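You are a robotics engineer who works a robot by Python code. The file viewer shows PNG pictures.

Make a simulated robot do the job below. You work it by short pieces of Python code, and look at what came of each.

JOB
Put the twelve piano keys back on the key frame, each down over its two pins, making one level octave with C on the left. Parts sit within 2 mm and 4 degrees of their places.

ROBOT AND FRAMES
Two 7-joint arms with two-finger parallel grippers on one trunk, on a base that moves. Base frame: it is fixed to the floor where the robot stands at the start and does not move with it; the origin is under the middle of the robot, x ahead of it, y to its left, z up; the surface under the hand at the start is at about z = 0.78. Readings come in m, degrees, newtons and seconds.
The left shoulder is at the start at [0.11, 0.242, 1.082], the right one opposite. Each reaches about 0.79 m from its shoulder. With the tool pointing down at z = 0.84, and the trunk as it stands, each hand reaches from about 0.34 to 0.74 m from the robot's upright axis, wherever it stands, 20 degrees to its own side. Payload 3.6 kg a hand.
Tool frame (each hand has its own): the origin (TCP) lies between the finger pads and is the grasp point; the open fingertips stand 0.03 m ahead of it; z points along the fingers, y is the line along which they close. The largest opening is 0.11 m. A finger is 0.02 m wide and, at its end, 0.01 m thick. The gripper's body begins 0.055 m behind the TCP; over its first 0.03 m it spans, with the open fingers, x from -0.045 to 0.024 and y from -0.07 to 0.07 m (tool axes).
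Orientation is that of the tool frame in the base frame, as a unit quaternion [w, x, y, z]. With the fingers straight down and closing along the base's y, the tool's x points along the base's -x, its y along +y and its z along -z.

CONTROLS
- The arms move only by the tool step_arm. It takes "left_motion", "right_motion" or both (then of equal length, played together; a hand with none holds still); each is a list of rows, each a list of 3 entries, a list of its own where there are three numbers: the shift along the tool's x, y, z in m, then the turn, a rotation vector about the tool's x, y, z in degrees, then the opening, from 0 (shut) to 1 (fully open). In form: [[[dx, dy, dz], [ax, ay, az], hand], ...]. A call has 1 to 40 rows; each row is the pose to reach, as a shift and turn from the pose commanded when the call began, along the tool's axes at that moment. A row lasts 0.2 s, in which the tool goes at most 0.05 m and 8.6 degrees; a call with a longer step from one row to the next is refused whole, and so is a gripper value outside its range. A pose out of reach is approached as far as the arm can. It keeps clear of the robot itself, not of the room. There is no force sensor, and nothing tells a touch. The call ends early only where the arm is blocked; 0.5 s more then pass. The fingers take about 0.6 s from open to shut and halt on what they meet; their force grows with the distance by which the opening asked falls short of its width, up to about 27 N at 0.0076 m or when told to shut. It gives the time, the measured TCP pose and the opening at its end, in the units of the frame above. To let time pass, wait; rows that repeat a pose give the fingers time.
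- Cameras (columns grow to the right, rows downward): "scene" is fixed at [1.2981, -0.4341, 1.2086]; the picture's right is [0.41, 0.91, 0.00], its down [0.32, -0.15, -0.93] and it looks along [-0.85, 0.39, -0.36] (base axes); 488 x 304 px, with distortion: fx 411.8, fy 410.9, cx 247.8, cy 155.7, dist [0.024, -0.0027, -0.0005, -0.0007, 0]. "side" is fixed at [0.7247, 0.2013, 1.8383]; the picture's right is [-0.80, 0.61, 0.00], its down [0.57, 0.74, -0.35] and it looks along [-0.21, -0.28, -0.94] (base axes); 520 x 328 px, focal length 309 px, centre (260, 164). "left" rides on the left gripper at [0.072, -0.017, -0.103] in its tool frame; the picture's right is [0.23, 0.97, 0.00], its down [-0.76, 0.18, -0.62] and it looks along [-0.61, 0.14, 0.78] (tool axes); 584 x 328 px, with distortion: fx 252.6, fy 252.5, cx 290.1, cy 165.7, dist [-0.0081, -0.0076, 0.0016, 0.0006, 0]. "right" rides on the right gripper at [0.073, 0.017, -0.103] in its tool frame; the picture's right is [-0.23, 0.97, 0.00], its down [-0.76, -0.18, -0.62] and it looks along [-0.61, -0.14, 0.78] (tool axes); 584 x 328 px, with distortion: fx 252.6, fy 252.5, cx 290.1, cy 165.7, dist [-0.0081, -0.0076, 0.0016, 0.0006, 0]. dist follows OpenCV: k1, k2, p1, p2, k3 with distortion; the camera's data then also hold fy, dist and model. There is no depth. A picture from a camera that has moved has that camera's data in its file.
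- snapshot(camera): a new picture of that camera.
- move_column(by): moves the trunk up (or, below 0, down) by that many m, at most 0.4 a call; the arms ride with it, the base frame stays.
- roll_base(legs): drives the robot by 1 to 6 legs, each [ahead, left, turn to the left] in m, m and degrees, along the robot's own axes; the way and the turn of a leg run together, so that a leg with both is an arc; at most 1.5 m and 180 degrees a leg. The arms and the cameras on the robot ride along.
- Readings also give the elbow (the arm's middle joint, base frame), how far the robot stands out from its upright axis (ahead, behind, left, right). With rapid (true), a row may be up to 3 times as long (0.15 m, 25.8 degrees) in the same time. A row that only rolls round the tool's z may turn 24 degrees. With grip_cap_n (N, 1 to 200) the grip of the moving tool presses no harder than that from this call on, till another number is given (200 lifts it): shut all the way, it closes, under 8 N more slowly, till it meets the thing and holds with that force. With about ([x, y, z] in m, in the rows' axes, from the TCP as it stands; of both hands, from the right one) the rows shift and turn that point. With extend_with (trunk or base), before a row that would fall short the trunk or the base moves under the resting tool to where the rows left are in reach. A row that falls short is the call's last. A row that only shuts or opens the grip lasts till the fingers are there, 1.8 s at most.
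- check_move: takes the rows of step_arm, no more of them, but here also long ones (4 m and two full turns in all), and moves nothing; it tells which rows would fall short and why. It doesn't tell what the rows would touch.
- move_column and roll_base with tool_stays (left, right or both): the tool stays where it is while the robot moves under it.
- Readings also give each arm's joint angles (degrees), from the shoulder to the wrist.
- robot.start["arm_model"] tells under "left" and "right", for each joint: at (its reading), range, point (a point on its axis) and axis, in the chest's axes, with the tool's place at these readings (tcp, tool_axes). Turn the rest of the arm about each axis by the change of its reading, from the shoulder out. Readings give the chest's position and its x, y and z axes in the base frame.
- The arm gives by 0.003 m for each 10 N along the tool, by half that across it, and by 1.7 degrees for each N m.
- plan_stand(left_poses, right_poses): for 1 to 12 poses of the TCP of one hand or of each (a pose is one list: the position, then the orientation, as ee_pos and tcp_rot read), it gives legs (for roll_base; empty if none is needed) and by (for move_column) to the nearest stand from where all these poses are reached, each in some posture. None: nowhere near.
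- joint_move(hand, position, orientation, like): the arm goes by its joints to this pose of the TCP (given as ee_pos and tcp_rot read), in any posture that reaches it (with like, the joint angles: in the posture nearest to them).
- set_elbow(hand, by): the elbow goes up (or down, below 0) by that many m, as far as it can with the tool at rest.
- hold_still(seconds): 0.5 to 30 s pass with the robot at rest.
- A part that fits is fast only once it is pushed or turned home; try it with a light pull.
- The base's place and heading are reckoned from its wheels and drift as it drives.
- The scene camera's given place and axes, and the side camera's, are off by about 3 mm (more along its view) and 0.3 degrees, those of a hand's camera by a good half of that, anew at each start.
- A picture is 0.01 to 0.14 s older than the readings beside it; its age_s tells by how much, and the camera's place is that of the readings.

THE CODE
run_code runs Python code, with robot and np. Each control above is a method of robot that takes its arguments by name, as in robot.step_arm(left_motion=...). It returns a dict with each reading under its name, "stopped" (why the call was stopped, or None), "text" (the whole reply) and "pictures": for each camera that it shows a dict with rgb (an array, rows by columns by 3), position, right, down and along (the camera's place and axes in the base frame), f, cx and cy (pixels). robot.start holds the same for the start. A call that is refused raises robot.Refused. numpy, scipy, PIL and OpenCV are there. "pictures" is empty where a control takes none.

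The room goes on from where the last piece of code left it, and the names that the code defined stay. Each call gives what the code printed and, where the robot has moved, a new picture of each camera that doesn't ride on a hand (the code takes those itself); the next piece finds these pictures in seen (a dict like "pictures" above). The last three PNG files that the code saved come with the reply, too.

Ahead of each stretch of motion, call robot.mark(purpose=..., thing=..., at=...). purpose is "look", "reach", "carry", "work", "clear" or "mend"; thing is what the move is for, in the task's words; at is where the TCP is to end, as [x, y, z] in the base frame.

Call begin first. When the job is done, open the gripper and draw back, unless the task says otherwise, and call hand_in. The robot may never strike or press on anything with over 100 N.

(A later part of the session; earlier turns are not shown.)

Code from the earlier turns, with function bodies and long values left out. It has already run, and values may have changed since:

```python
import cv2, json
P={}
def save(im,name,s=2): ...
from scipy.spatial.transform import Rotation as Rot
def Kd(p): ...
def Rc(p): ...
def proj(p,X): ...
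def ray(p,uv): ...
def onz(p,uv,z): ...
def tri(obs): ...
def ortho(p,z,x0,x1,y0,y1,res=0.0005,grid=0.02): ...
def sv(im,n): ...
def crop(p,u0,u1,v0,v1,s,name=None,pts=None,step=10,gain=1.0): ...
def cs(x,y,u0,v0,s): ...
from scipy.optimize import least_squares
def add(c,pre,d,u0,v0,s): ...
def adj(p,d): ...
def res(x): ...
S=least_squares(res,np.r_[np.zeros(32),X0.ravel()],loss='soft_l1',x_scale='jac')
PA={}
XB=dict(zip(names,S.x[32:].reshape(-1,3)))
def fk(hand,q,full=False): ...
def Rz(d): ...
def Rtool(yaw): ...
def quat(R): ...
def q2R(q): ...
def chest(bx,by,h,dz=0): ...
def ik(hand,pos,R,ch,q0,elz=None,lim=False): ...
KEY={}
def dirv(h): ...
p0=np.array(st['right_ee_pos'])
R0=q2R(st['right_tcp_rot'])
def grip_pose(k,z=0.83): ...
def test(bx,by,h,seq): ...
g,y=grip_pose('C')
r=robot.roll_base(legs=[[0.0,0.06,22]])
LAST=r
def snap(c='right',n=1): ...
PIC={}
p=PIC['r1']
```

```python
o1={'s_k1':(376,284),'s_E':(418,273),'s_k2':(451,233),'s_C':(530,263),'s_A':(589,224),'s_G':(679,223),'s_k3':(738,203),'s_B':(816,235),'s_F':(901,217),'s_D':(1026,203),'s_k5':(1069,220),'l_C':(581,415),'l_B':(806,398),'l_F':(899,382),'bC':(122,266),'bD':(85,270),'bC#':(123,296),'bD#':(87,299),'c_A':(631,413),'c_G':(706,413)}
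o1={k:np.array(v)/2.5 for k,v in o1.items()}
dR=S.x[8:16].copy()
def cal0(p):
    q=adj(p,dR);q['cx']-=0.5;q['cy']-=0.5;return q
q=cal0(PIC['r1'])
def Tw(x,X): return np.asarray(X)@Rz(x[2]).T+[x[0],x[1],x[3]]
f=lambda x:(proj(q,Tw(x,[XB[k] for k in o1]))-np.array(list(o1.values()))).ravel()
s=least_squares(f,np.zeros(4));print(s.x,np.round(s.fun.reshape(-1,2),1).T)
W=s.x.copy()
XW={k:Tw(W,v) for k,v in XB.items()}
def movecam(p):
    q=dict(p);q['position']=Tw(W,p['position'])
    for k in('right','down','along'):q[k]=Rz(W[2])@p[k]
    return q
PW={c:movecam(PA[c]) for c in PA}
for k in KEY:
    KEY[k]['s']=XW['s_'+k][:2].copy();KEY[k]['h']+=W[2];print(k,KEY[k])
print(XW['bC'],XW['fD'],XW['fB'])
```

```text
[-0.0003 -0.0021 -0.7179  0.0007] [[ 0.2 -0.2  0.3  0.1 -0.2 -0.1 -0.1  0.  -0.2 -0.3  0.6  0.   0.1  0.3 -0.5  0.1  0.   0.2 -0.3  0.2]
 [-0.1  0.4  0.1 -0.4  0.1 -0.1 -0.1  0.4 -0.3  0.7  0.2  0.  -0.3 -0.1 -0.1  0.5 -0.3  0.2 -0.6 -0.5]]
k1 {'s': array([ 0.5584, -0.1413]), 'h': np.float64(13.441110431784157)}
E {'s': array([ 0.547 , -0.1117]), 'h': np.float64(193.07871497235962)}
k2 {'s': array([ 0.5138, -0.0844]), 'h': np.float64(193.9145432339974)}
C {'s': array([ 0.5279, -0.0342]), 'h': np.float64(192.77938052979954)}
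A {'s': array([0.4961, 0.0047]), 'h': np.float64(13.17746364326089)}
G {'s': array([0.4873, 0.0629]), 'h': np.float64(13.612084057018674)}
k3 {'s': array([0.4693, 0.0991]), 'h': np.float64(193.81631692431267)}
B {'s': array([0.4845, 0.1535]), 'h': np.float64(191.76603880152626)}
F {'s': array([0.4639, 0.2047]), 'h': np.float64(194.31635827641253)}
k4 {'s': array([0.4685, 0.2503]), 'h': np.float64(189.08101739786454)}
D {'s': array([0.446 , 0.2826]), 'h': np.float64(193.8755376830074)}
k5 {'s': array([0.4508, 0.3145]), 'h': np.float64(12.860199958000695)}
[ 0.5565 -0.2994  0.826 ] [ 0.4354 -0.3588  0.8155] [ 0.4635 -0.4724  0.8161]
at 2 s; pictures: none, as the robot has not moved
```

```python
def Rpose(v):
    # v=[x,y,z,yaw,pitch,roll,open]; pitch about tool y, roll about tool x
    return Rtool(v[3])@Rot.from_rotvec(np.radians([v[5],v[4],0])).as_matrix()
CMD=np.array([0.4003,0.0793,1.1045,20.75,0,0,0.11])
def ease(u,a=0.3):
    u=np.clip(u,0,1);v=1/(1-a)
    return np.where(u<a,v*u*u/(2*a),np.where(u>1-a,1-v*(1-u)**2/(2*a),v*(u-a/2)))
def plan(segs):
    n=int(np.ceil(max(s[1] for s in segs)));t=np.arange(1,n+1)
    W_=np.tile(CMD,(n,1))
    for t0,t1,d in segs: W_=W_+ease((t-t0)/(t1-t0))[:,None]*np.asarray(d,float)
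    return W_
def rows_of(W_):
    R0=Rpose(CMD);rows=[]
    for w in W_:
        rows.append([[float(a) for a in R0.T@(w[:3]-CMD[:3])],[float(a) for a in np.degrees(Rot.from_matrix(R0.T@Rpose(w)).as_rotvec())],float(np.clip(w[6]/0.11,0,1))])
    return rows
LOG=[]
def meas(r):
    R=q2R(r['right_tcp_rot']);x=-R[:,0];yaw=np.degrees(np.arctan2(x[1],x[0]));yaw+=360*np.round((CMD[3]-yaw)/360)
    e=np.degrees(Rot.from_matrix(Rtool(yaw).T@R).as_rotvec())
    return np.array([*r['right_ee_pos'],yaw,e[1],e[0],r['right_width']])
def run(W_,left=None,**kw):
    global CMD,LAST
    W_=np.atleast_2d(W_)
    a=dict(right_motion=rows_of(W_),**kw)
    if left is not None:a['left_motion']=left
    r=robot.step_arm(**a);CMD=W_[-1].copy();LAST=r
    m=meas(r);LOG.append((CMD.copy(),m,r['right_joint angles']))
    print('t',r['time_s'],'stopped',r['stopped'],'cmd',CMD,'\n   err mm',np.round((m-CMD)[:3]*1000,1),'deg',np.round((m-CMD)[3:6],2),'w',m[6],'q',r['right_joint angles'],'elbow',r['right_elbow'],'chest',r['chest position'])
    if r['stopped']: print(r['text'])
    return r
def D(x=0,y=0,z=0,yaw=0,pitch=0,roll=0,o=0): return np.array([x,y,z,yaw,pitch,roll,o],float)
GOFF=0.025
k='C';g=np.r_[KEY[k]['s'],0]-dirv(KEY[k]['h'])*GOFF
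tgt=np.array([g[0],g[1],0.875,KEY[k]['h']-180,0,0,0.022]);d=tgt-CMD
W_=plan([(0,8,d*[1,1,0,1,1,1,1]),(0,10,d*[0,0,1,0,0,0,0])])
u=ease(np.arange(1,11)/10)
left=[[[0.07*a,0.13*a,0],[0,0,0],1.0] for a in u]
print(robot.check_move(right_motion=rows_of(W_),left_motion=left)['text'])
robot.mark(purpose='reach',thing='C key',at=[float(g[0]),float(g[1]),0.829])
r=run(W_,left)
PIC['hC']=p=snap(n=3);print({k:v for k,v in p.items() if k!='rgb'})
crop(p,0,584,0,328,2.5,'a.png',pts=proj(cal0(p),np.array([XW[k] for k in XW if k[0] in 'slc'])),step=40,gain=1.3);
```

```text
left hand would fall short: row 7, 8, 9, 10 (row 7: joint 1, 5 at its end (1 is at the shoulder); short by 0.011 m and 0.0 degrees; another posture of the arm reaches the last pose; with extend_with the robot looks for a place from which the rows are in reach)
t 4.0 stopped None cmd [ 0.5523 -0.0287  0.875  12.7794  0.      0.      0.022 ] 
   err mm [-7.7  3.5 48.5] deg [0.43 0.13 0.1 ] w 0.0252 q [123.6, 56.9, -108.0, 112.6, -112.8, 101.9, -150.5] elbow [0.4374, -0.296, 1.1357] chest [0.0737, 0.0893, 1.0875]
{'position': array([ 0.4699, -0.0256,  1.0266]), 'right': array([-0.0031,  1.    , -0.0042]), 'down': array([0.7825, 0.005 , 0.6227]), 'along': array([ 0.6227, -0.0014, -0.7825]), 'f': 252.6, 'cx': 290.1, 'cy': 165.7, 'fy': 252.5, 'dist': array([-0.0081, -0.0076,  0.0016,  0.0006,  0.    ]), 'model': 'radial', 'age_s': 0.045}
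at 4 s; pictures: scene, side, a.png
```

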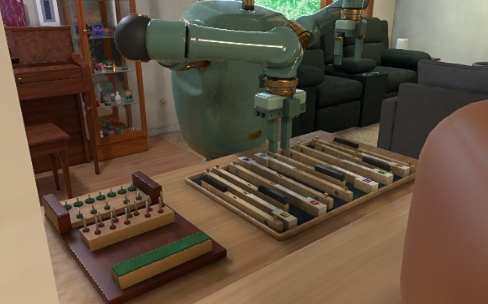

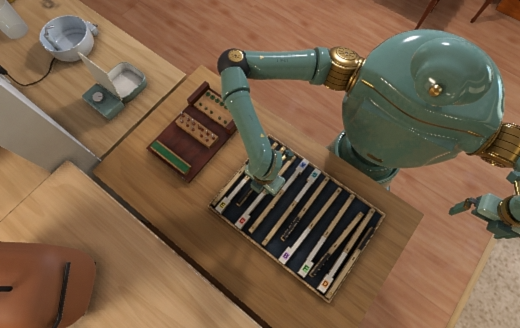

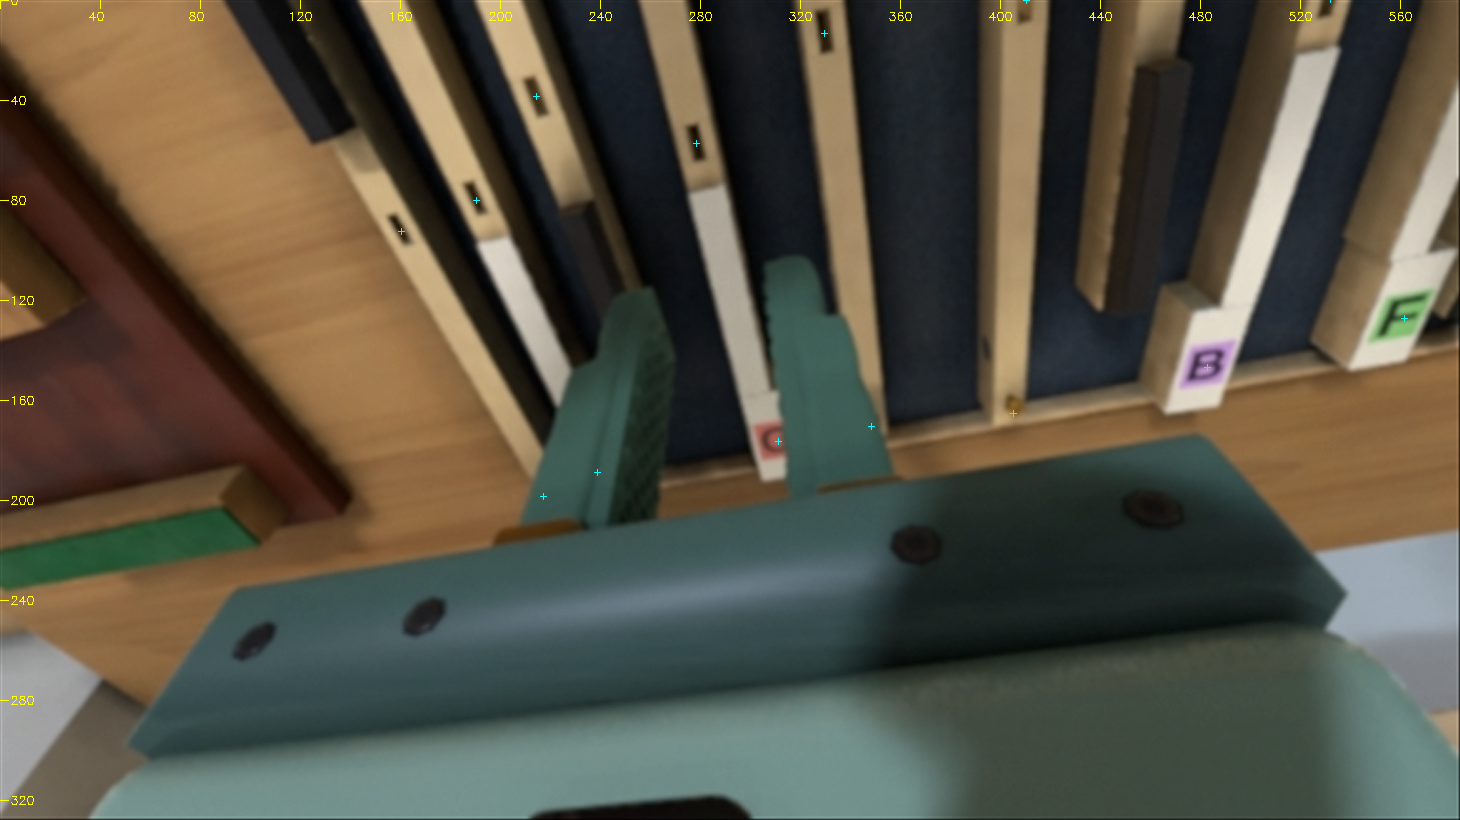

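```python
print(r['text'])
CMD=W_[6].copy();print(CMD,meas(r)-CMD)
def rect(p,org,h,z,a0,a1,b0,b1,res=0.0002):
    # rows: along heading h (top = a1), cols: left (b1) to right (b0)
    ex=dirv(h);ey=dirv(h+90)
    A=np.arange(a1,a0-1e-9,-res);B=np.arange(b1,b0-1e-9,-res)
    X=np.array([org[0],org[1],z])+A[:,None,None]*ex+B[None,:,None]*ey
    uv=proj(p,X).astype(np.float32)
    return cv2.remap(p['rgb'],uv[...,0],uv[...,1],cv2.INTER_CUBIC),A,B
def ticks(im,A,B,st=0.01):
    im=np.ascontiguousarray(im).copy()
    for a in np.arange(np.ceil(A[-1]/st)*st,A[0],st):
        r_=int(round((A[0]-a)/(A[0]-A[1])));cv2.line(im,(0,r_),(8,r_),(255,255,0),1);cv2.putText(im,'%d'%round(a*1000),(10,r_+4),0,0.4,(255,255,0),1)
    for b in np.arange(np.ceil(B[-1]/st)*st,B[0],st):
        c=int(round((B[0]-b)/(B[0]-B[1])));cv2.line(im,(c,0),(c,8),(255,255,0),1);cv2.putText(im,'%d'%round(b*1000),(c-10,20),0,0.4,(255,255,0),1)
    return im
q=cal0(PIC['hC'])
im,A,B=rect(q,KEY['C']['s'],KEY['C']['h'],0.8095,-0.16,0.06,-0.06,0.12,0.0002)
sv(ticks(im,A,B),'a.png')
crop(p,230,360,0,220,6,'b.png',gain=1.3);
```

```text
time_s: 4.0
left_ee_pos: [0.1963, 0.4216, 1.047]
left_tcp_rot: [-0.001, -0.18, 0.984, -0.001]
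left_width: 0.11
left_joint angles: [168.3, 67.4, -120.8, 139.1, 164.0, -114.0, 103.9]
left_elbow: [-0.0227, 0.6112, 1.2011]
left hand out of reach, approached as far as the arm can: row 7 (row 7: joint 1, 5 at its end (1 is at the shoulder); short by 0.01 m and 0.0 degrees)
right_ee_pos: [0.5446, -0.0252, 0.9235]
right_tcp_rot: [-0.001, -0.115, 0.993, -0.001]
right_width: 0.0252
right_joint angles: [123.6, 56.9, -108.0, 112.6, -112.8, 101.9, -150.5]
right_elbow: [0.4374, -0.296, 1.1357]
left joints allow a turn about the tool's z of: [270.0, -60.0]
right joints allow a turn about the tool's z of: [350.0, -20.0]
trunk travel left (down, up): [-0.2, 0.563]
robot x, y, heading: [-0.0111, 0.0571, 20.7]
stands out: [0.542, 0.294, 0.588, 0.559]
chest position: [0.0737, 0.0893, 1.0875]
chest axes: [[0.9051, 0.3432, -0.251], [-0.3546, 0.935, -0.0001], [0.2347, 0.0891, 0.968]]
[ 0.5466 -0.0247  0.9242 13.0759  0.      0.      0.0253] [-0.002  -0.0005 -0.0007  0.1361  0.1271  0.1007 -0.0001]
at 4 s; pictures: a.png, b.png
```

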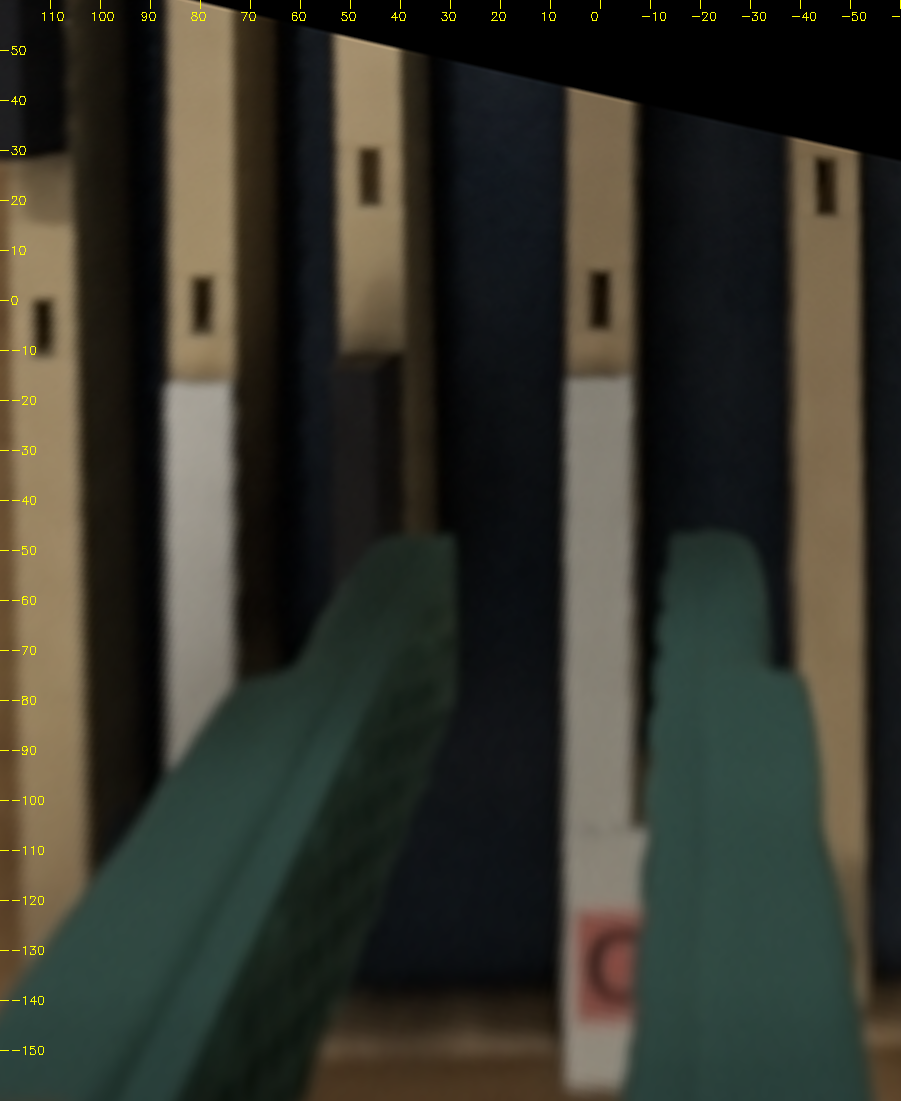

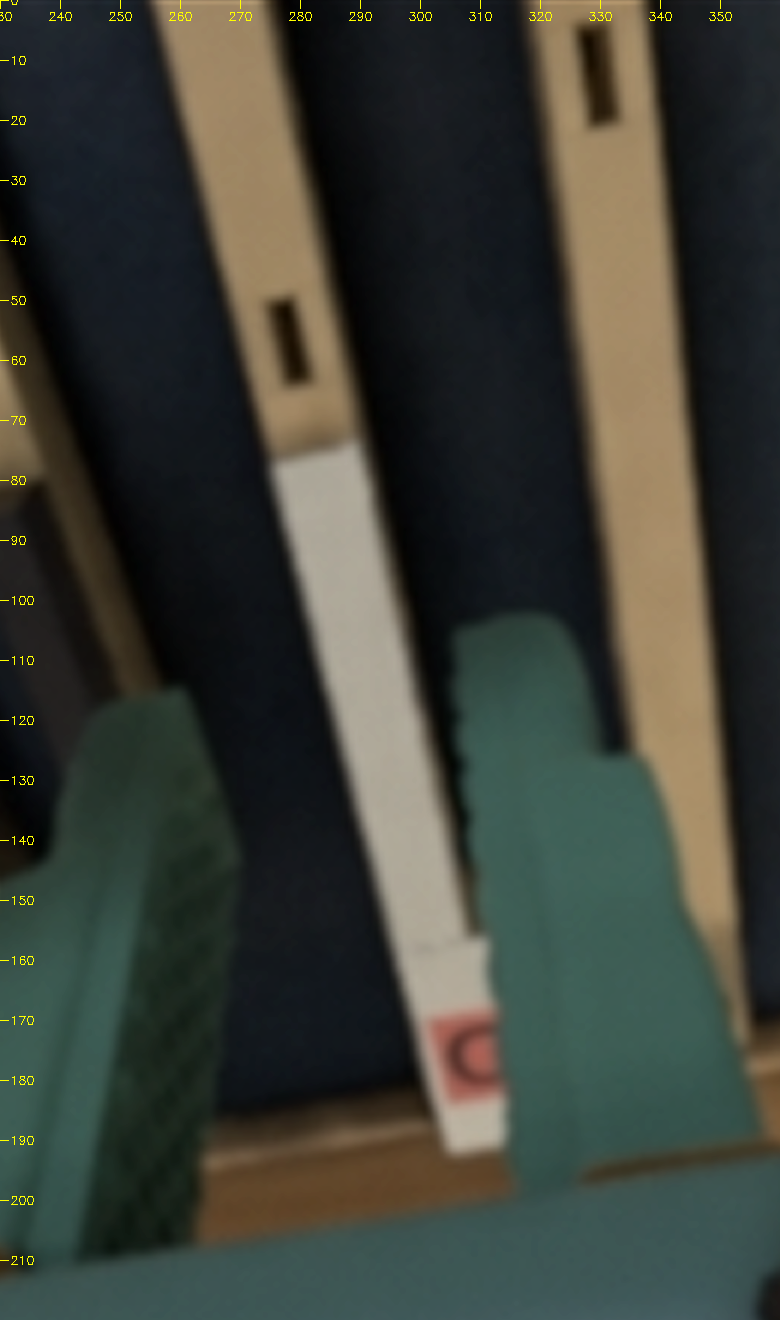

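```python
# nominal mount
cm=np.array([0.073,0.017,-0.103])
def mountR(p,r):
    return Rc(p)@q2R(r['right_tcp_rot']), q2R(r['right_tcp_rot']).T@(p['position']-np.array(r['right_ee_pos']))
print(mountR(P['right'],robot.start)); print(mountR(PIC['hC'],LAST))
al=np.array([-0.073,-0.017,0.094]);al/=np.linalg.norm(al);ri=np.array([-0.017,0.073,0]);ri/=np.linalg.norm(ri);dn=np.cross(al,ri)
RM=np.array([ri,dn,al]);print(RM)
camT=dict(P['right']);camT.update(position=cm,right=ri,down=dn,along=al)
ct=cal0(camT)
def fingers(w):
    return np.array([[x,s*(w/2+t),z] for s in(-1,1) for (x,t,z) in [(0.01,0,0.03),(0.01,0.01,0.03),(-0.01,0,0.03),(0.01,0,0.0),(0.01,0,-0.02)]])
crop(PIC['hC'],220,370,80,220,7,'a.png',pts=proj(ct,fingers(0.0252)),gain=1.5)
crop(PIC['r1'],120,480,60,220,4,'b.png',pts=proj(ct,fingers(0.11)),gain=1.5);
```

```text
(array([[-0.2267,  0.974 , -0.0008],
       [-0.7611, -0.1777, -0.6238],
       [-0.6077, -0.1408,  0.7816]]), array([ 0.072 ,  0.0168, -0.1024]))
(array([[-0.2256,  0.9742,  0.002 ],
       [-0.7615, -0.175 , -0.6241],
       [-0.6076, -0.1423,  0.7814]]), array([ 0.073 ,  0.0165, -0.103 ]))
[[-0.2268  0.9739  0.    ]
 [-0.7615 -0.1773 -0.6234]
 [-0.6072 -0.1414  0.7819]]
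at 4 s; pictures: a.png, b.png
```

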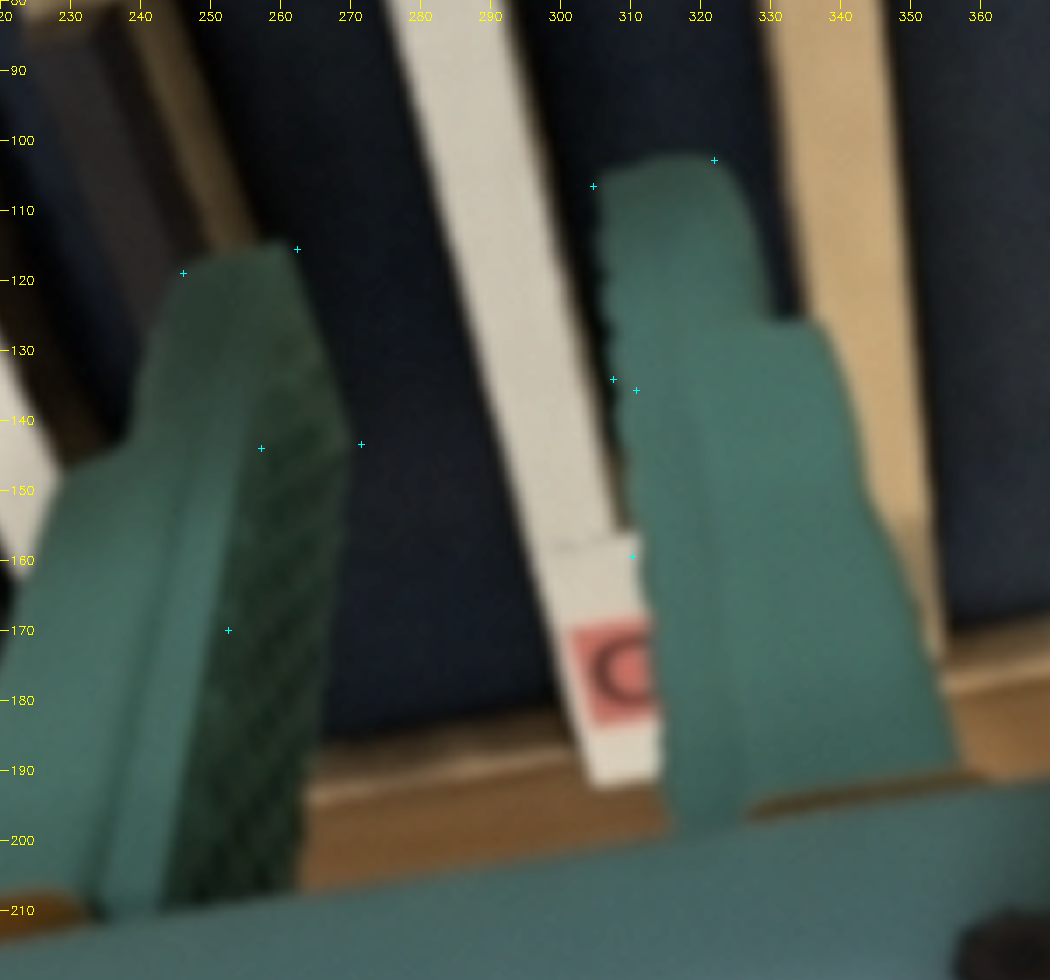

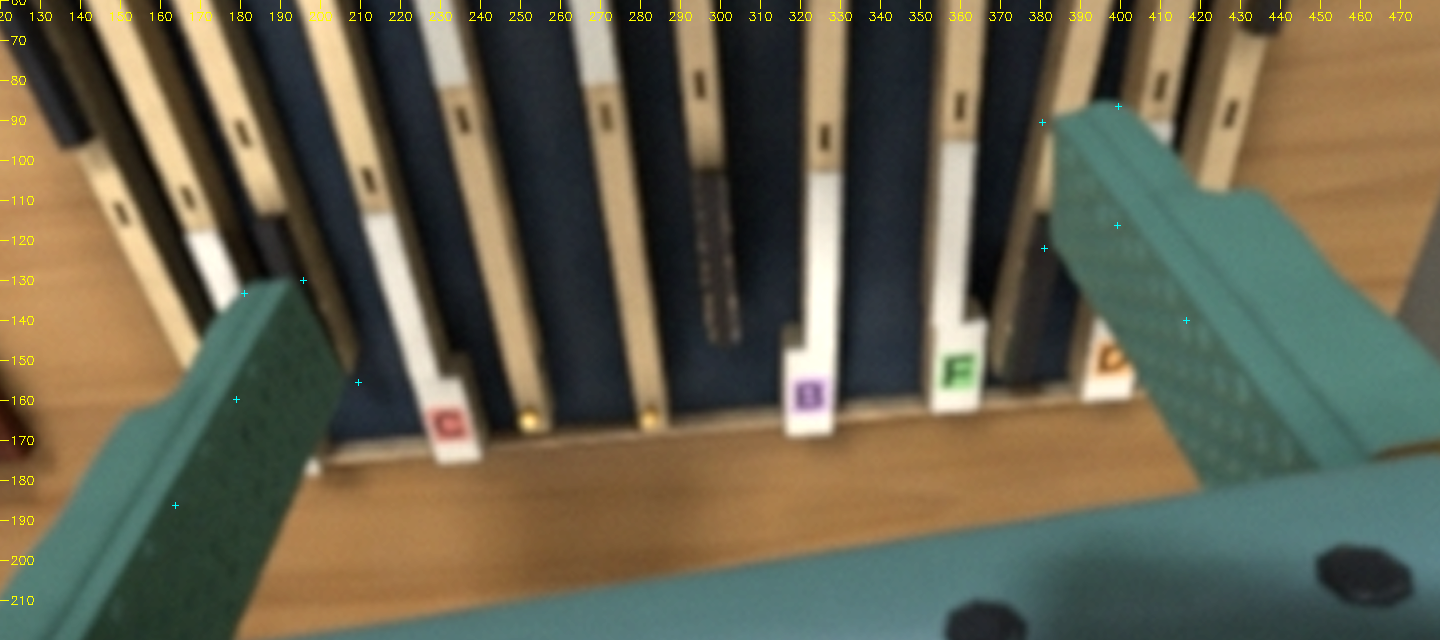

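```python
from scipy.ndimage import gaussian_filter1d, map_coordinates
def toolpose(p):
    R=Rc(p).T@RM;pos=p['position']-R@cm
    x=-R[:,0];yaw=np.degrees(np.arctan2(x[1],x[0]));yaw+=360*np.round((CMD[3]-yaw)/360)
    e=np.degrees(Rot.from_matrix(Rtool(yaw).T@R).as_rotvec())
    return np.array([*pos,yaw,e[1],e[0],CMD[6]])
def gray(im): return im.astype(np.float32)@np.array([0.4,0.45,0.15],np.float32)
def edge1(prof,coord,c0,win,sign):
    # position of the strongest edge of given sign (d prof / d coord) near c0
    g=np.gradient(gaussian_filter1d(prof,1.0),coord)*sign
    m=np.abs(coord-c0)<win
    i=np.argmax(np.where(m,g,-1e9));w=np.clip(g-0.5*g[i],0,None)
    lo=i;hi=i
    while lo>0 and w[lo-1]>0: lo-=1
    while hi<len(w)-1 and w[hi+1]>0: hi+=1
    return (w[lo:hi+1]*coord[lo:hi+1]).sum()/max(w[lo:hi+1].sum(),1e-9),g[i]
def key_meas(q,s,h,z,arange,show=None,black=False,zw=0.002):
    s=np.array(s[:2],float)
    for it in range(3):
        im,A,B=rect(q,s,h,z,-0.013,0.013,-0.0045 if it else -0.006,0.0045 if it else 0.006,0.0001);G=gray(im)
        if it==0:
            Gs=cv2.blur(G,(35,100))-cv2.blur(G,(90,100));i,j=np.unravel_index(np.argmin(Gs[50:-50,25:-25]),Gs[50:-50,25:-25].shape)
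            s=s+(A[i+50]*dirv(h)+B[j+25]*dirv(h+90))[:2];continue
        pb=G[np.abs(A)<0.004].mean(0);pa=G[:,np.abs(B)<0.001].mean(1)
        b1,_=edge1(pb,B,0.002,0.0012,1);b0,_=edge1(pb,B,-0.002,0.0012,-1)
        a1,_=edge1(pa,A,0.0057,0.002,1);a0,_=edge1(pa,A,-0.0057,0.002,-1)
        s=s+((a0+a1)/2*dirv(h)+(b0+b1)/2*dirv(h+90))[:2]
    out=[]
    for a in arange:
        zz=z+(zw if (a<-0.016 and not black) else 0)
        im2,A2,B2=rect(q,s,h,zz,a-0.0015,a+0.0015,-0.011,0.011,0.0001);pr=gray(im2).mean(0)
        e1,g1=edge1(pr,B2,0.0067,0.002,-1);e0,g0=edge1(pr,B2,-0.0067,0.002,1)
        out.append([a,(e0+e1)/2,e1-e0])
    out=np.array(out);ok=np.abs(out[:,2]-np.median(out[:,2]))<0.0005
    c=np.polyfit(out[ok,0],out[ok,1],1)
    if show:
        print('slot',s,'size %.2f x %.2f'%((b1-b0)*1e3,(a1-a0)*1e3),'stick width %.2f'%(np.median(out[:,2])*1e3),'centre off %.2f'%(c[1]*1e3),'h %.2f'%(h+np.degrees(c[0])),'rms %.2f'%(np.std(out[ok,1]-np.polyval(c,out[ok,0]))*1e3),'n',ok.sum())
    return s,h+np.degrees(c[0]),c[1]
q=cal0(PIC['hC'])
s_,h_,_=key_meas(q,KEY['C']['s'],KEY['C']['h'],0.8095,np.arange(-0.095,0.035,0.005),True)
tp=toolpose(PIC['hC']);print(tp)
g=np.r_[s_,0]-dirv(h_)*GOFF
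tgt=np.array([g[0],g[1],0.829,h_-180,0,0,0.022]);d=tgt-tp;d[4:6]=0;print(d)
def runc(W_,**kw):
    t=robot.check_move(right_motion=rows_of(W_))['text']
    if 'every row is in reach' not in t: raise RuntimeError(t)
    return run(W_,**kw)
r=runc(plan([(0,3,d*[1,1,0,1,1,1,1]),(0,7,d*[0,0,1,0,0,0,0])]))
PIC['gC']=p=snap(n=3);print(toolpose(p))
crop(p,150,430,0,220,5,'a.png',gain=1.5);
```

```text
slot [ 0.5278 -0.0343] size 3.66 x 11.28 stick width 13.67 centre off -0.11 h 192.67 rms 0.08 n 26
[ 0.5448 -0.0258  0.9235 13.2848  0.1094  0.2219  0.0253]
[ 0.0075 -0.003  -0.0945 -0.6198  0.      0.     -0.0033]
t 5.9 stopped None cmd [ 0.5541 -0.0277  0.8297 12.4561  0.      0.      0.022 ] 
   err mm [0.6 0.  0.4] deg [0.17 0.25 0.2 ] w 0.0221 q [111.1, 55.7, -110.2, 109.2, -117.6, 89.5, -145.3] elbow [0.4485, -0.2831, 1.0961] chest [0.074, 0.0893, 1.0874]
[ 0.555  -0.0274  0.8296 12.7594  0.1637  0.2693  0.022 ]
at 6 s; pictures: scene, side, a.png
```

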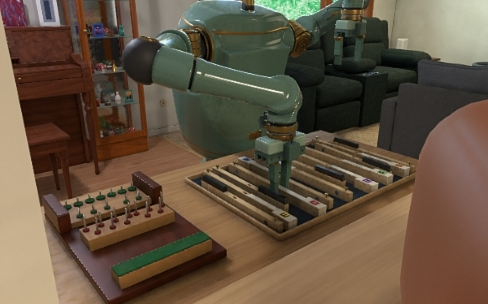

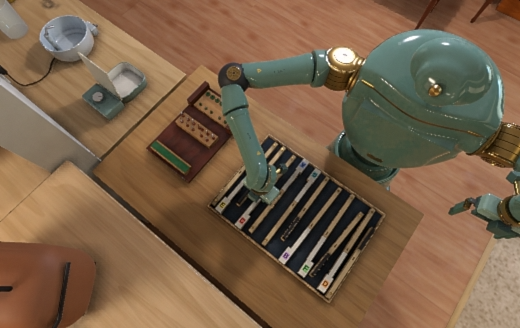

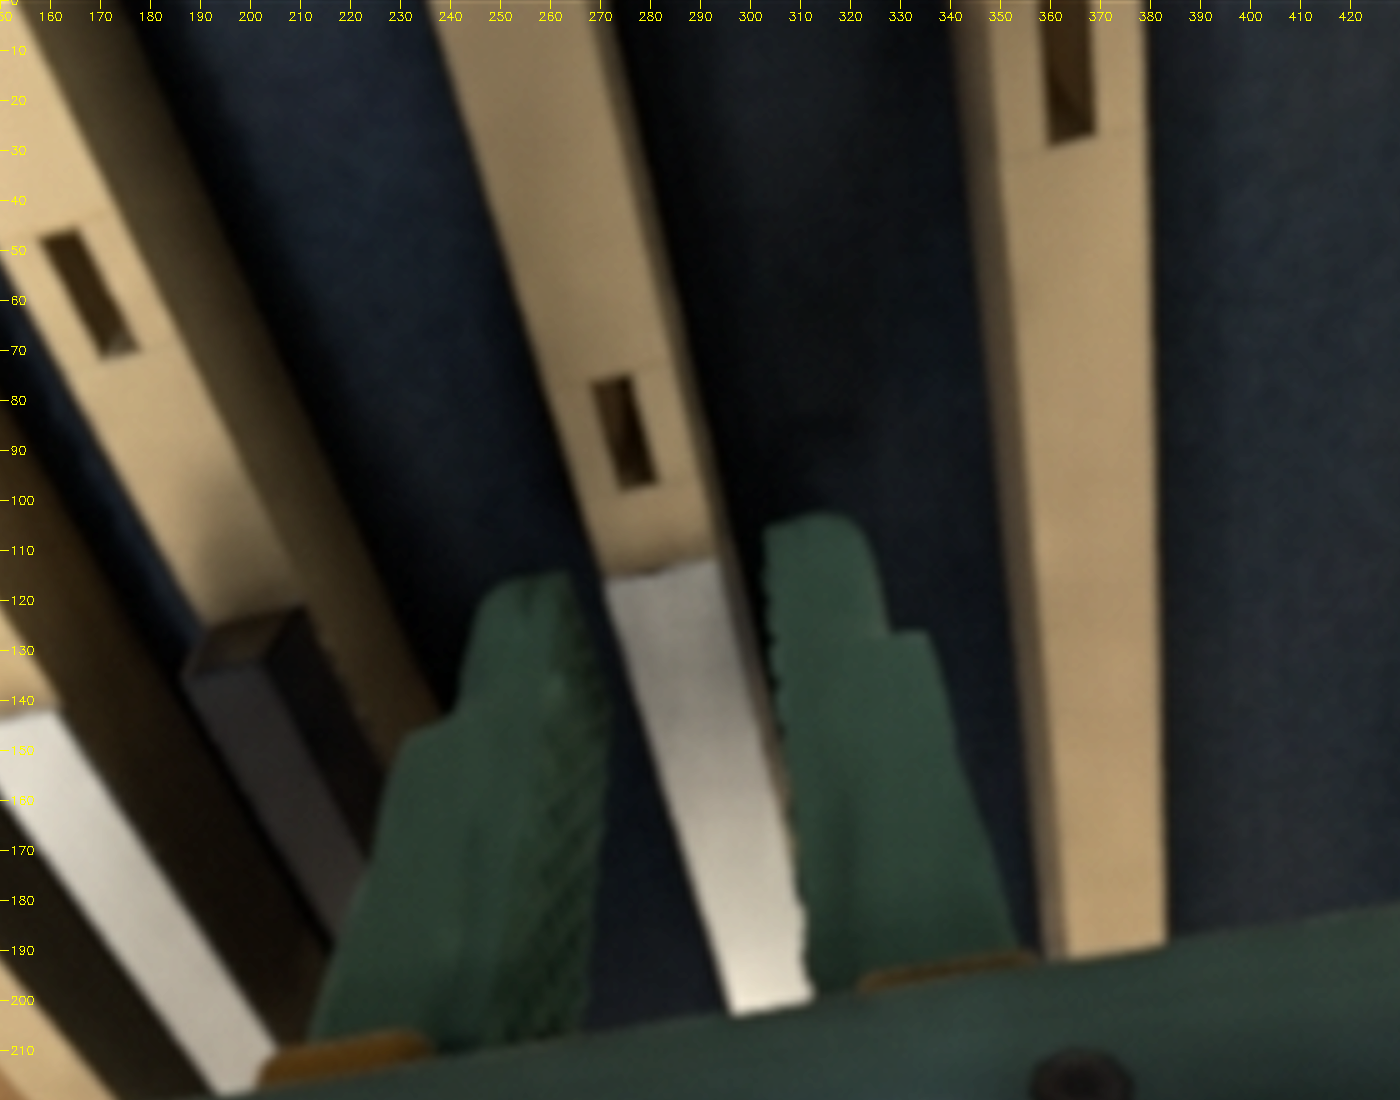

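```python
PIC['gC']=p=snap(n=8)
a=crop(p,260,290,68,104,20,gain=2.0,step=5);b=crop(p,152,182,42,78,20,gain=2.0,step=5);c=crop(p,350,380,0,36,20,gain=2.0,step=5)
sv(np.hstack([a,b,c]),'a.png')
for k in ['C','k2','E','k1','A']:
    obs=[]
    for n in ['r1','hC','gC']:
        q=cal0(PIC[n]);uv=proj(q,np.r_[KEY[k]['s'],0.8095])
        if not(10<uv[0]<574 and 10<uv[1]<170): continue
        s1,h1,_=key_meas(q,KEY[k]['s'],KEY[k]['h'],0.8095,np.arange(-0.03,0.03,0.005),True,black=k[0]=='k')
        obs.append((q,proj(q,np.r_[s1,0.8095])))
    print(k,tri(obs))
```

```text
slot [ 0.5282 -0.0342] size 3.82 x 11.28 stick width 14.19 centre off 0.09 h 192.65 rms 0.09 n 12
slot [ 0.5278 -0.0343] size 3.66 x 11.28 stick width 13.64 centre off -0.11 h 192.60 rms 0.05 n 12
slot [ 0.5269 -0.0334] size 4.07 x 11.52 stick width 12.81 centre off 0.01 h 192.50 rms 0.03 n 11
C (array([ 0.5271, -0.0338,  0.8108]), [array([ 0.04, -0.21]), array([ 0.55, -0.45]), array([-0.96,  1.47])])
slot [ 0.5141 -0.0846] size 3.81 x 11.07 stick width 14.36 centre off 0.10 h 193.61 rms 0.04 n 12
slot [ 0.514  -0.0847] size 3.95 x 11.38 stick width 13.21 centre off 0.07 h 193.82 rms 0.03 n 12
slot [ 0.5131 -0.0834] size 4.06 x 11.58 stick width 12.87 centre off 0.08 h 193.74 rms 0.02 n 11
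k2 (array([ 0.514 , -0.0846,  0.8085]), [array([ 0.2, -0.3]), array([ 0.34, -0.23]), array([-1.1,  1.5])])
slot [ 0.5465 -0.1116] size 3.91 x 10.20 stick width 14.74 centre off 0.16 h 193.31 rms 0.09 n 12
slot [ 0.5465 -0.1117] size 3.58 x 11.20 stick width 13.46 centre off 0.10 h 193.30 rms 0.12 n 12
slot [ 0.5454 -0.1104] size 3.79 x 11.04 stick width 13.10 centre off 0.12 h 193.21 rms 0.15 n 12
E (array([ 0.5477, -0.113 ,  0.8061]), [array([ 0.06, -0.32]), array([0.04, 0.08]), array([-0.12,  0.88])])
slot [ 0.5582 -0.1416] size 4.00 x 10.77 stick width 13.97 centre off 0.42 h 13.65 rms 0.09 n 11
slot [ 0.5578 -0.1417] size 3.44 x 11.03 stick width 13.25 centre off 0.08 h 14.01 rms 0.03 n 12
slot [ 0.5568 -0.1404] size 3.63 x 11.19 stick width 12.96 centre off 0.08 h 13.97 rms 0.03 n 12
k1 (array([ 0.5589, -0.1428,  0.8071]), [array([-0.06, -0.37]), array([0.17, 0.13]), array([0.05, 0.88])])
slot [0.4963 0.0051] size 3.81 x 11.15 stick width 14.14 centre off -0.14 h 13.23 rms 0.13 n 10
slot [0.4957 0.0048] size 3.78 x 11.22 stick width 13.45 centre off -0.17 h 13.40 rms 0.03 n 7
slot [0.4954 0.0057] size 4.18 x 10.33 stick width 12.54 centre off -0.00 h 13.51 rms 0.02 n 7
A (array([0.4954, 0.0051, 0.811 ]), [array([-0.16, -0.12]), array([ 0.72, -0.07]), array([-0.72,  0.58])])
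at 6 s; pictures: a.png
```

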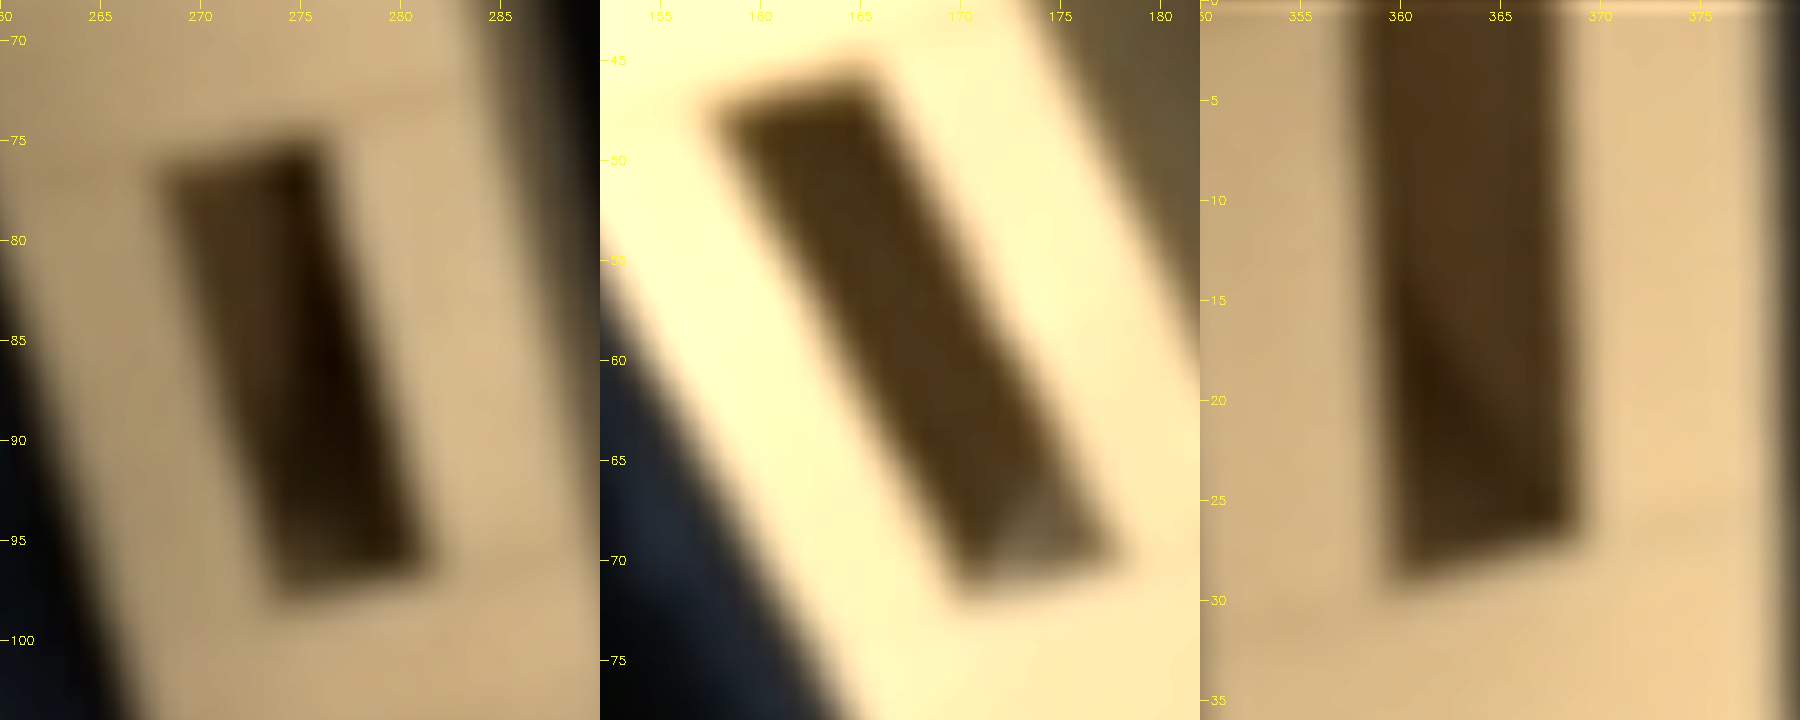

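```python
w=CMD.copy();w[6]=0
r=run(w)
PIC['gC2']=p=snap(n=3)
key_meas(cal0(p),KEY['C']['s'],KEY['C']['h'],0.8095,np.arange(-0.012,0.035,0.003),True)
assert r['right_width']>0.008
robot.mark(purpose='carry',thing='C key',at=[0.529,-0.306,0.871])
d=np.array([0.535,-0.25,0.965,-88,0,0,0])-CMD
r=runc(plan([(0,5,D(z=0.06)),(3,18,D(z=d[2]-0.06)),(4,22,d*[1,1,0,1,1,1,1])]))
PIC['m1']=p=snap(n=6);print(toolpose(p))
crop(p,0,584,0,230,3,'a.png',gain=1.4,step=40,pts=proj(cal0(p),np.array([XW[k] for k in XW if k[0] in 'fbt'])));
```

```text
t 7.0 stopped None cmd [ 0.5541 -0.0277  0.8297 12.4561  0.      0.      0.    ] 
   err mm [0.2 0.1 0.9] deg [0.17 0.14 0.22] w 0.0119 q [111.2, 55.6, -110.1, 109.3, -117.6, 89.6, -145.3] elbow [0.4488, -0.2832, 1.0957] chest [0.0741, 0.0893, 1.0874]
slot [ 0.527  -0.0337] size 4.15 x 11.71 stick width 14.22 centre off -0.41 h 191.36 rms 0.10 n 5
t 11.8 stopped None cmd [  0.535  -0.25    0.965 -88.      0.      0.      0.   ] 
   err mm [-1.1  0.  -0.1] deg [ 0.27 -0.08  0.24] w 0.0119 q [129.9, 91.6, -101.0, 112.4, -132.5, 130.5, -97.4] elbow [0.3087, -0.4193, 1.0864] chest [0.0741, 0.0892, 1.0874]
[  0.5347  -0.249    0.9647 -87.7505  -0.1373   0.0872   0.    ]
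at 12 s; pictures: scene, side, a.png
```

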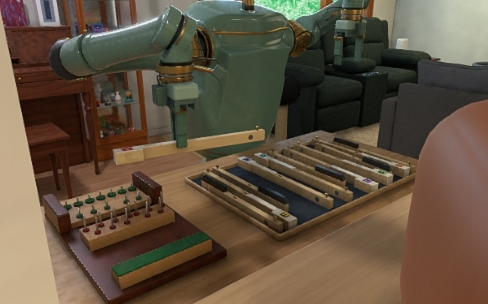

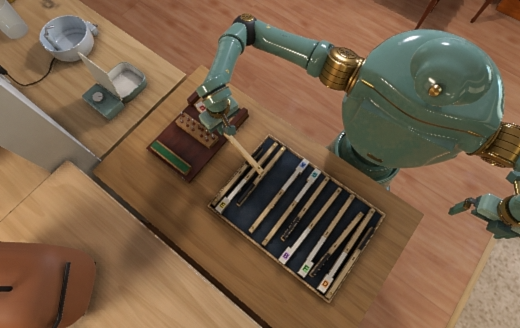

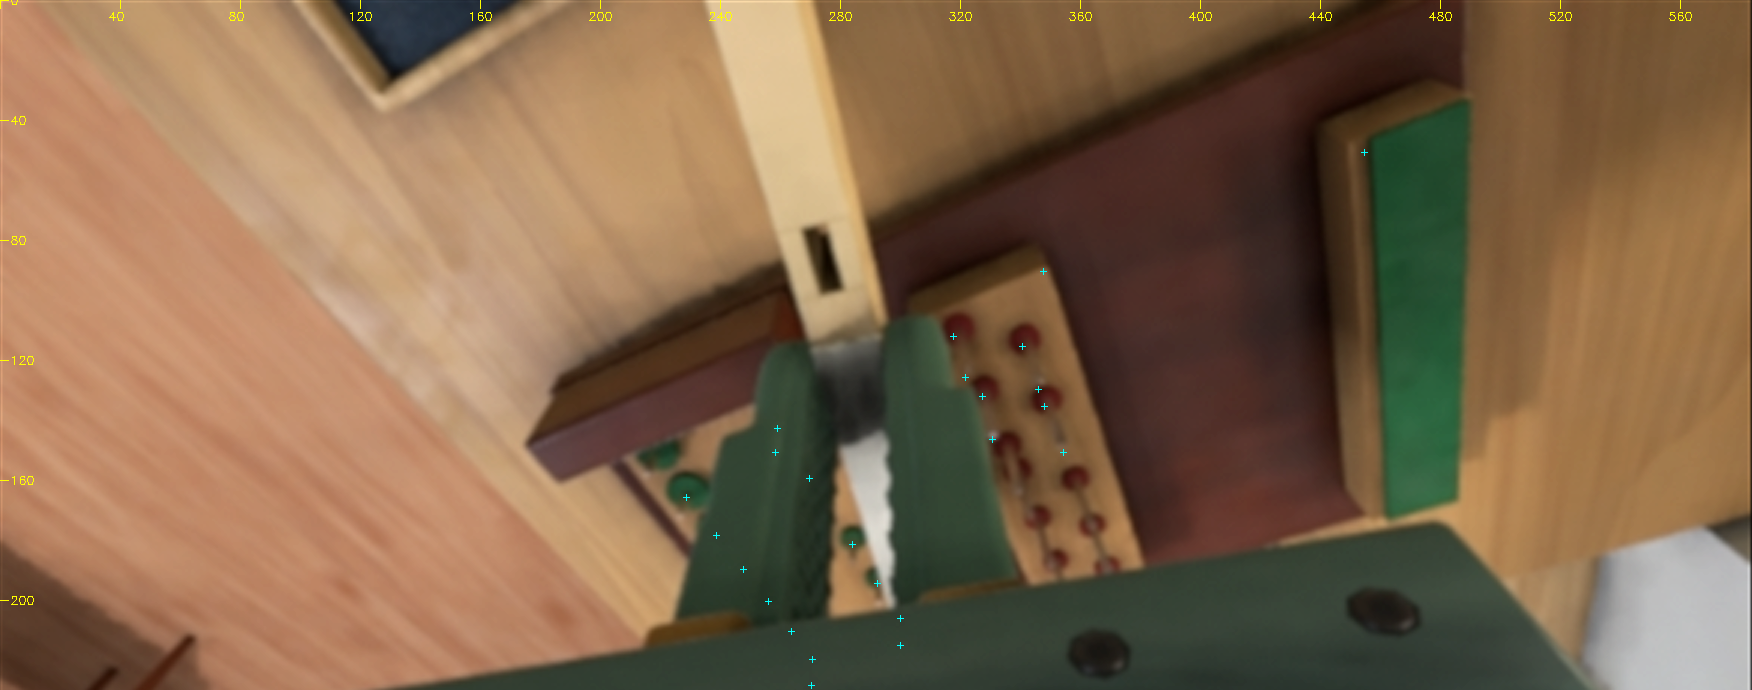

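```python
PIC['sm1']=snap('scene',8)
crop(PIC['sm1'],100,280,105,175,9,'a.png',gain=1.2)
a=crop(PIC['gC2'],260,290,68,104,20,gain=1.6,step=5);b=crop(PIC['m1'],260,290,68,104,20,gain=1.2,step=5)
sv(np.hstack([a,b]),'b.png')
crop(PIC['m1'],300,390,85,200,10,'c.png',gain=1.7);
```

```text
at 12 s; pictures: a.png, b.png, c.png
```

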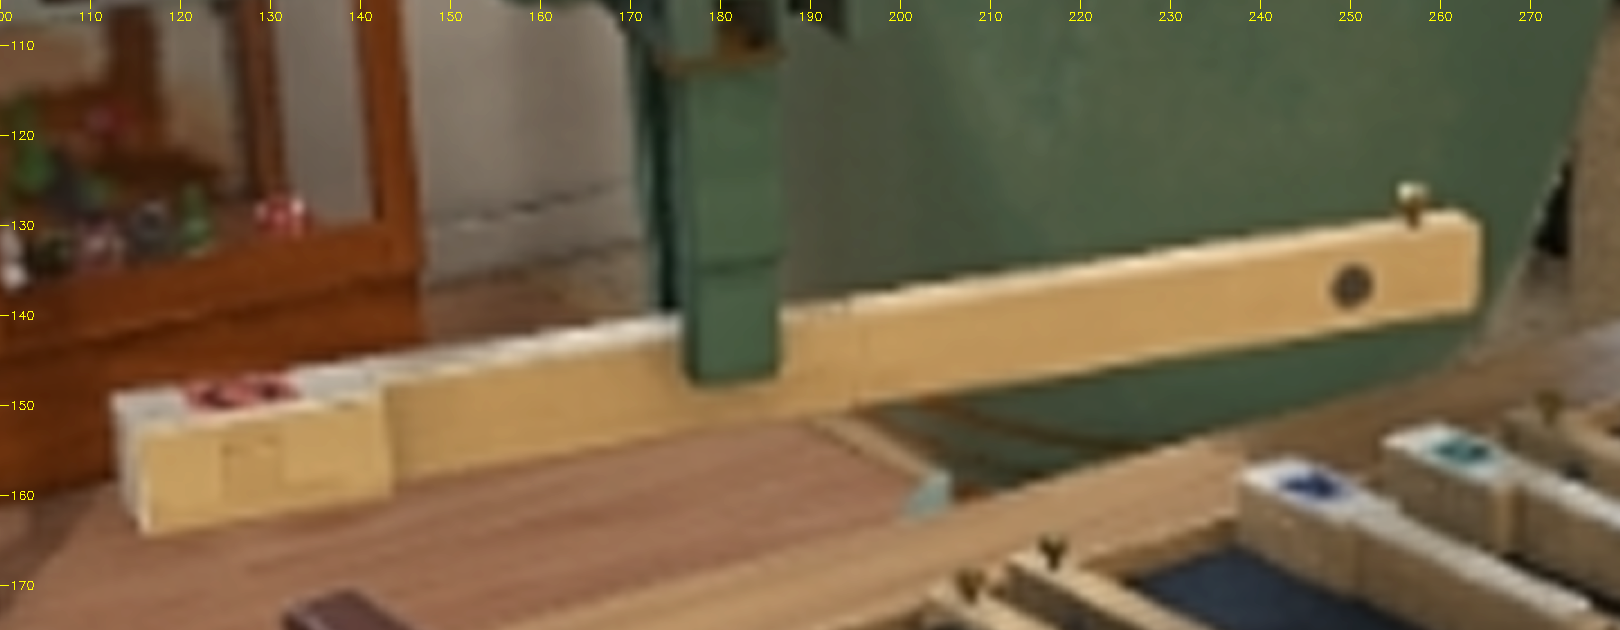

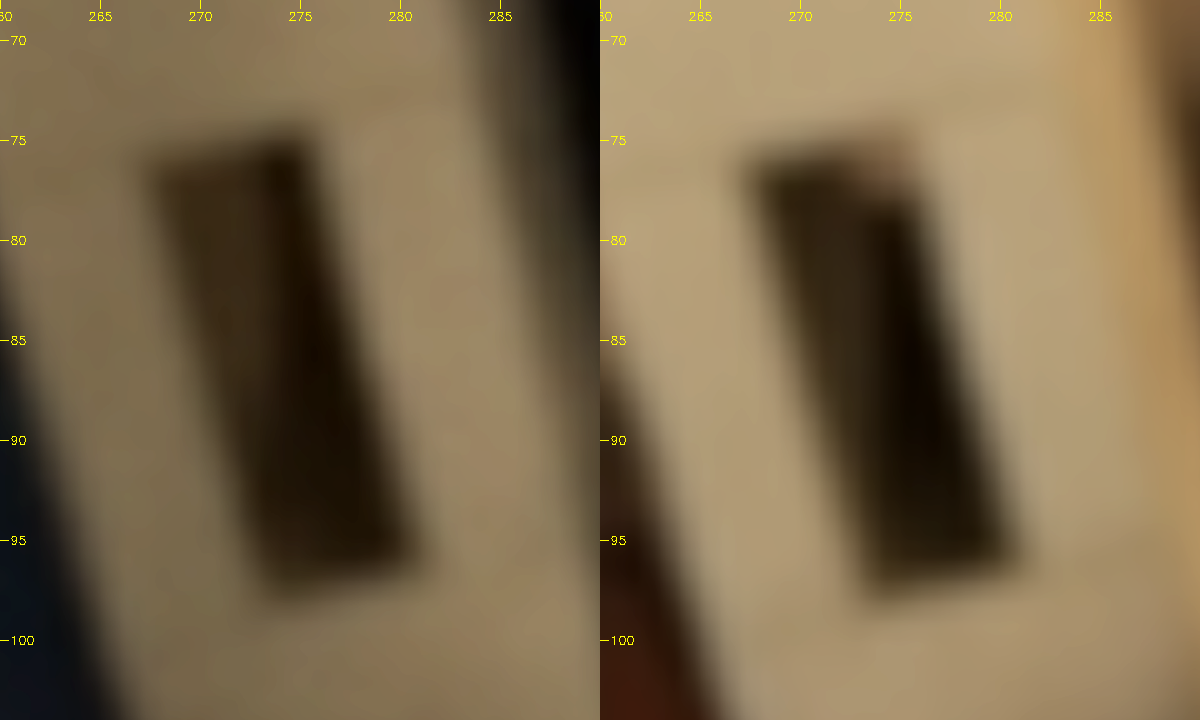

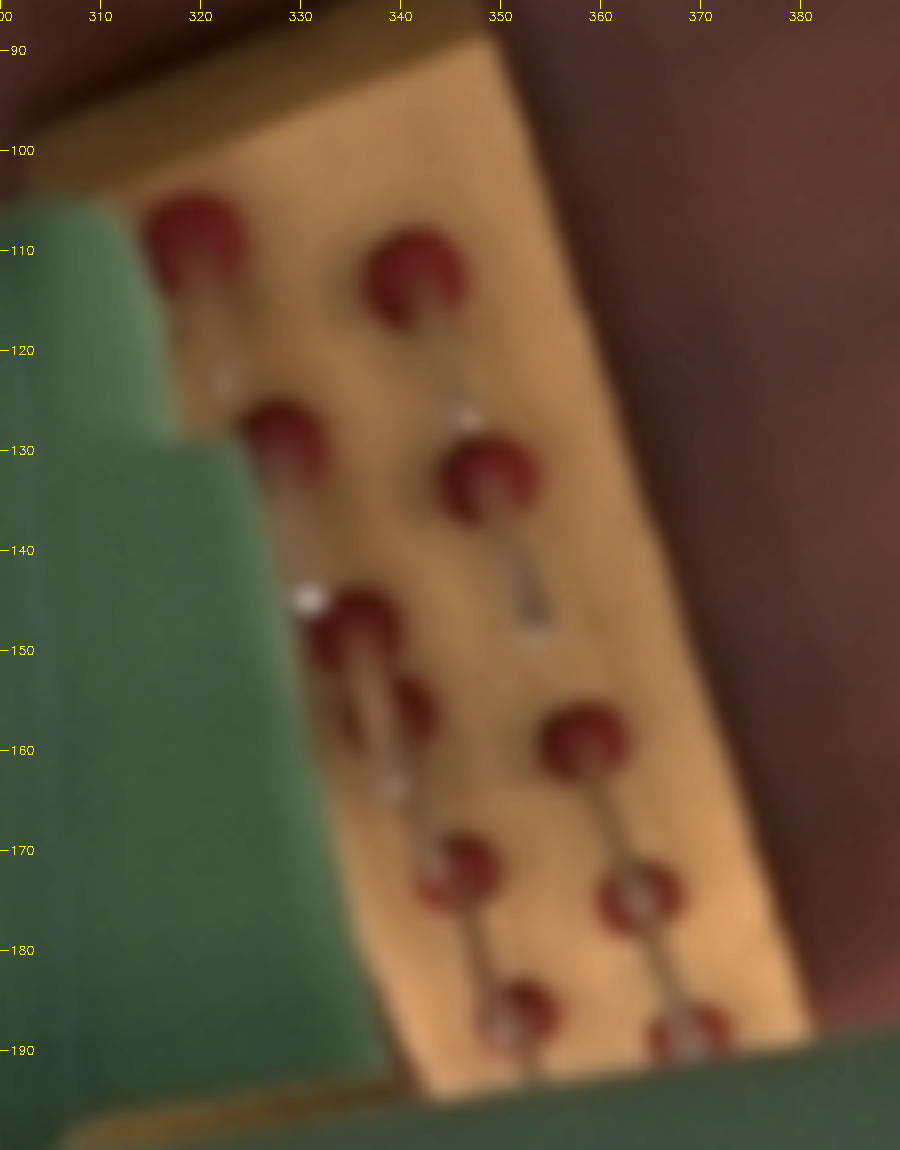

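```python
FH=13.9
g=XW['bC']+[0,0.002,0]-dirv(FH)*0.0285
d=np.array([g[0],g[1],0.948,FH-180.2,0,0,0])-CMD
r=runc(plan([(0,13,d)]))
PIC['m2']=p=snap(n=6);print(toolpose(p))
crop(p,0,584,0,230,3,'a.png',gain=1.4,step=40,pts=proj(cal0(p),np.array([XW[k] for k in XW if k[0] in 'fbt'])));
```

```text
t 14.7 stopped None cmd [   0.5288   -0.3042    0.948  -166.3       0.        0.        0.    ] 
   err mm [-2.  -1.1 -0.2] deg [-0.03 -0.11  0.01] w 0.0119 q [130.2, 98.8, -101.0, 109.2, -137.2, 132.3, -30.3] elbow [0.2755, -0.4283, 1.065] chest [0.0753, 0.0898, 1.0835]
[   0.5284   -0.3055    0.9462 -166.4739   -0.0677    0.159     0.    ]
at 15 s; pictures: scene, side, a.png
```

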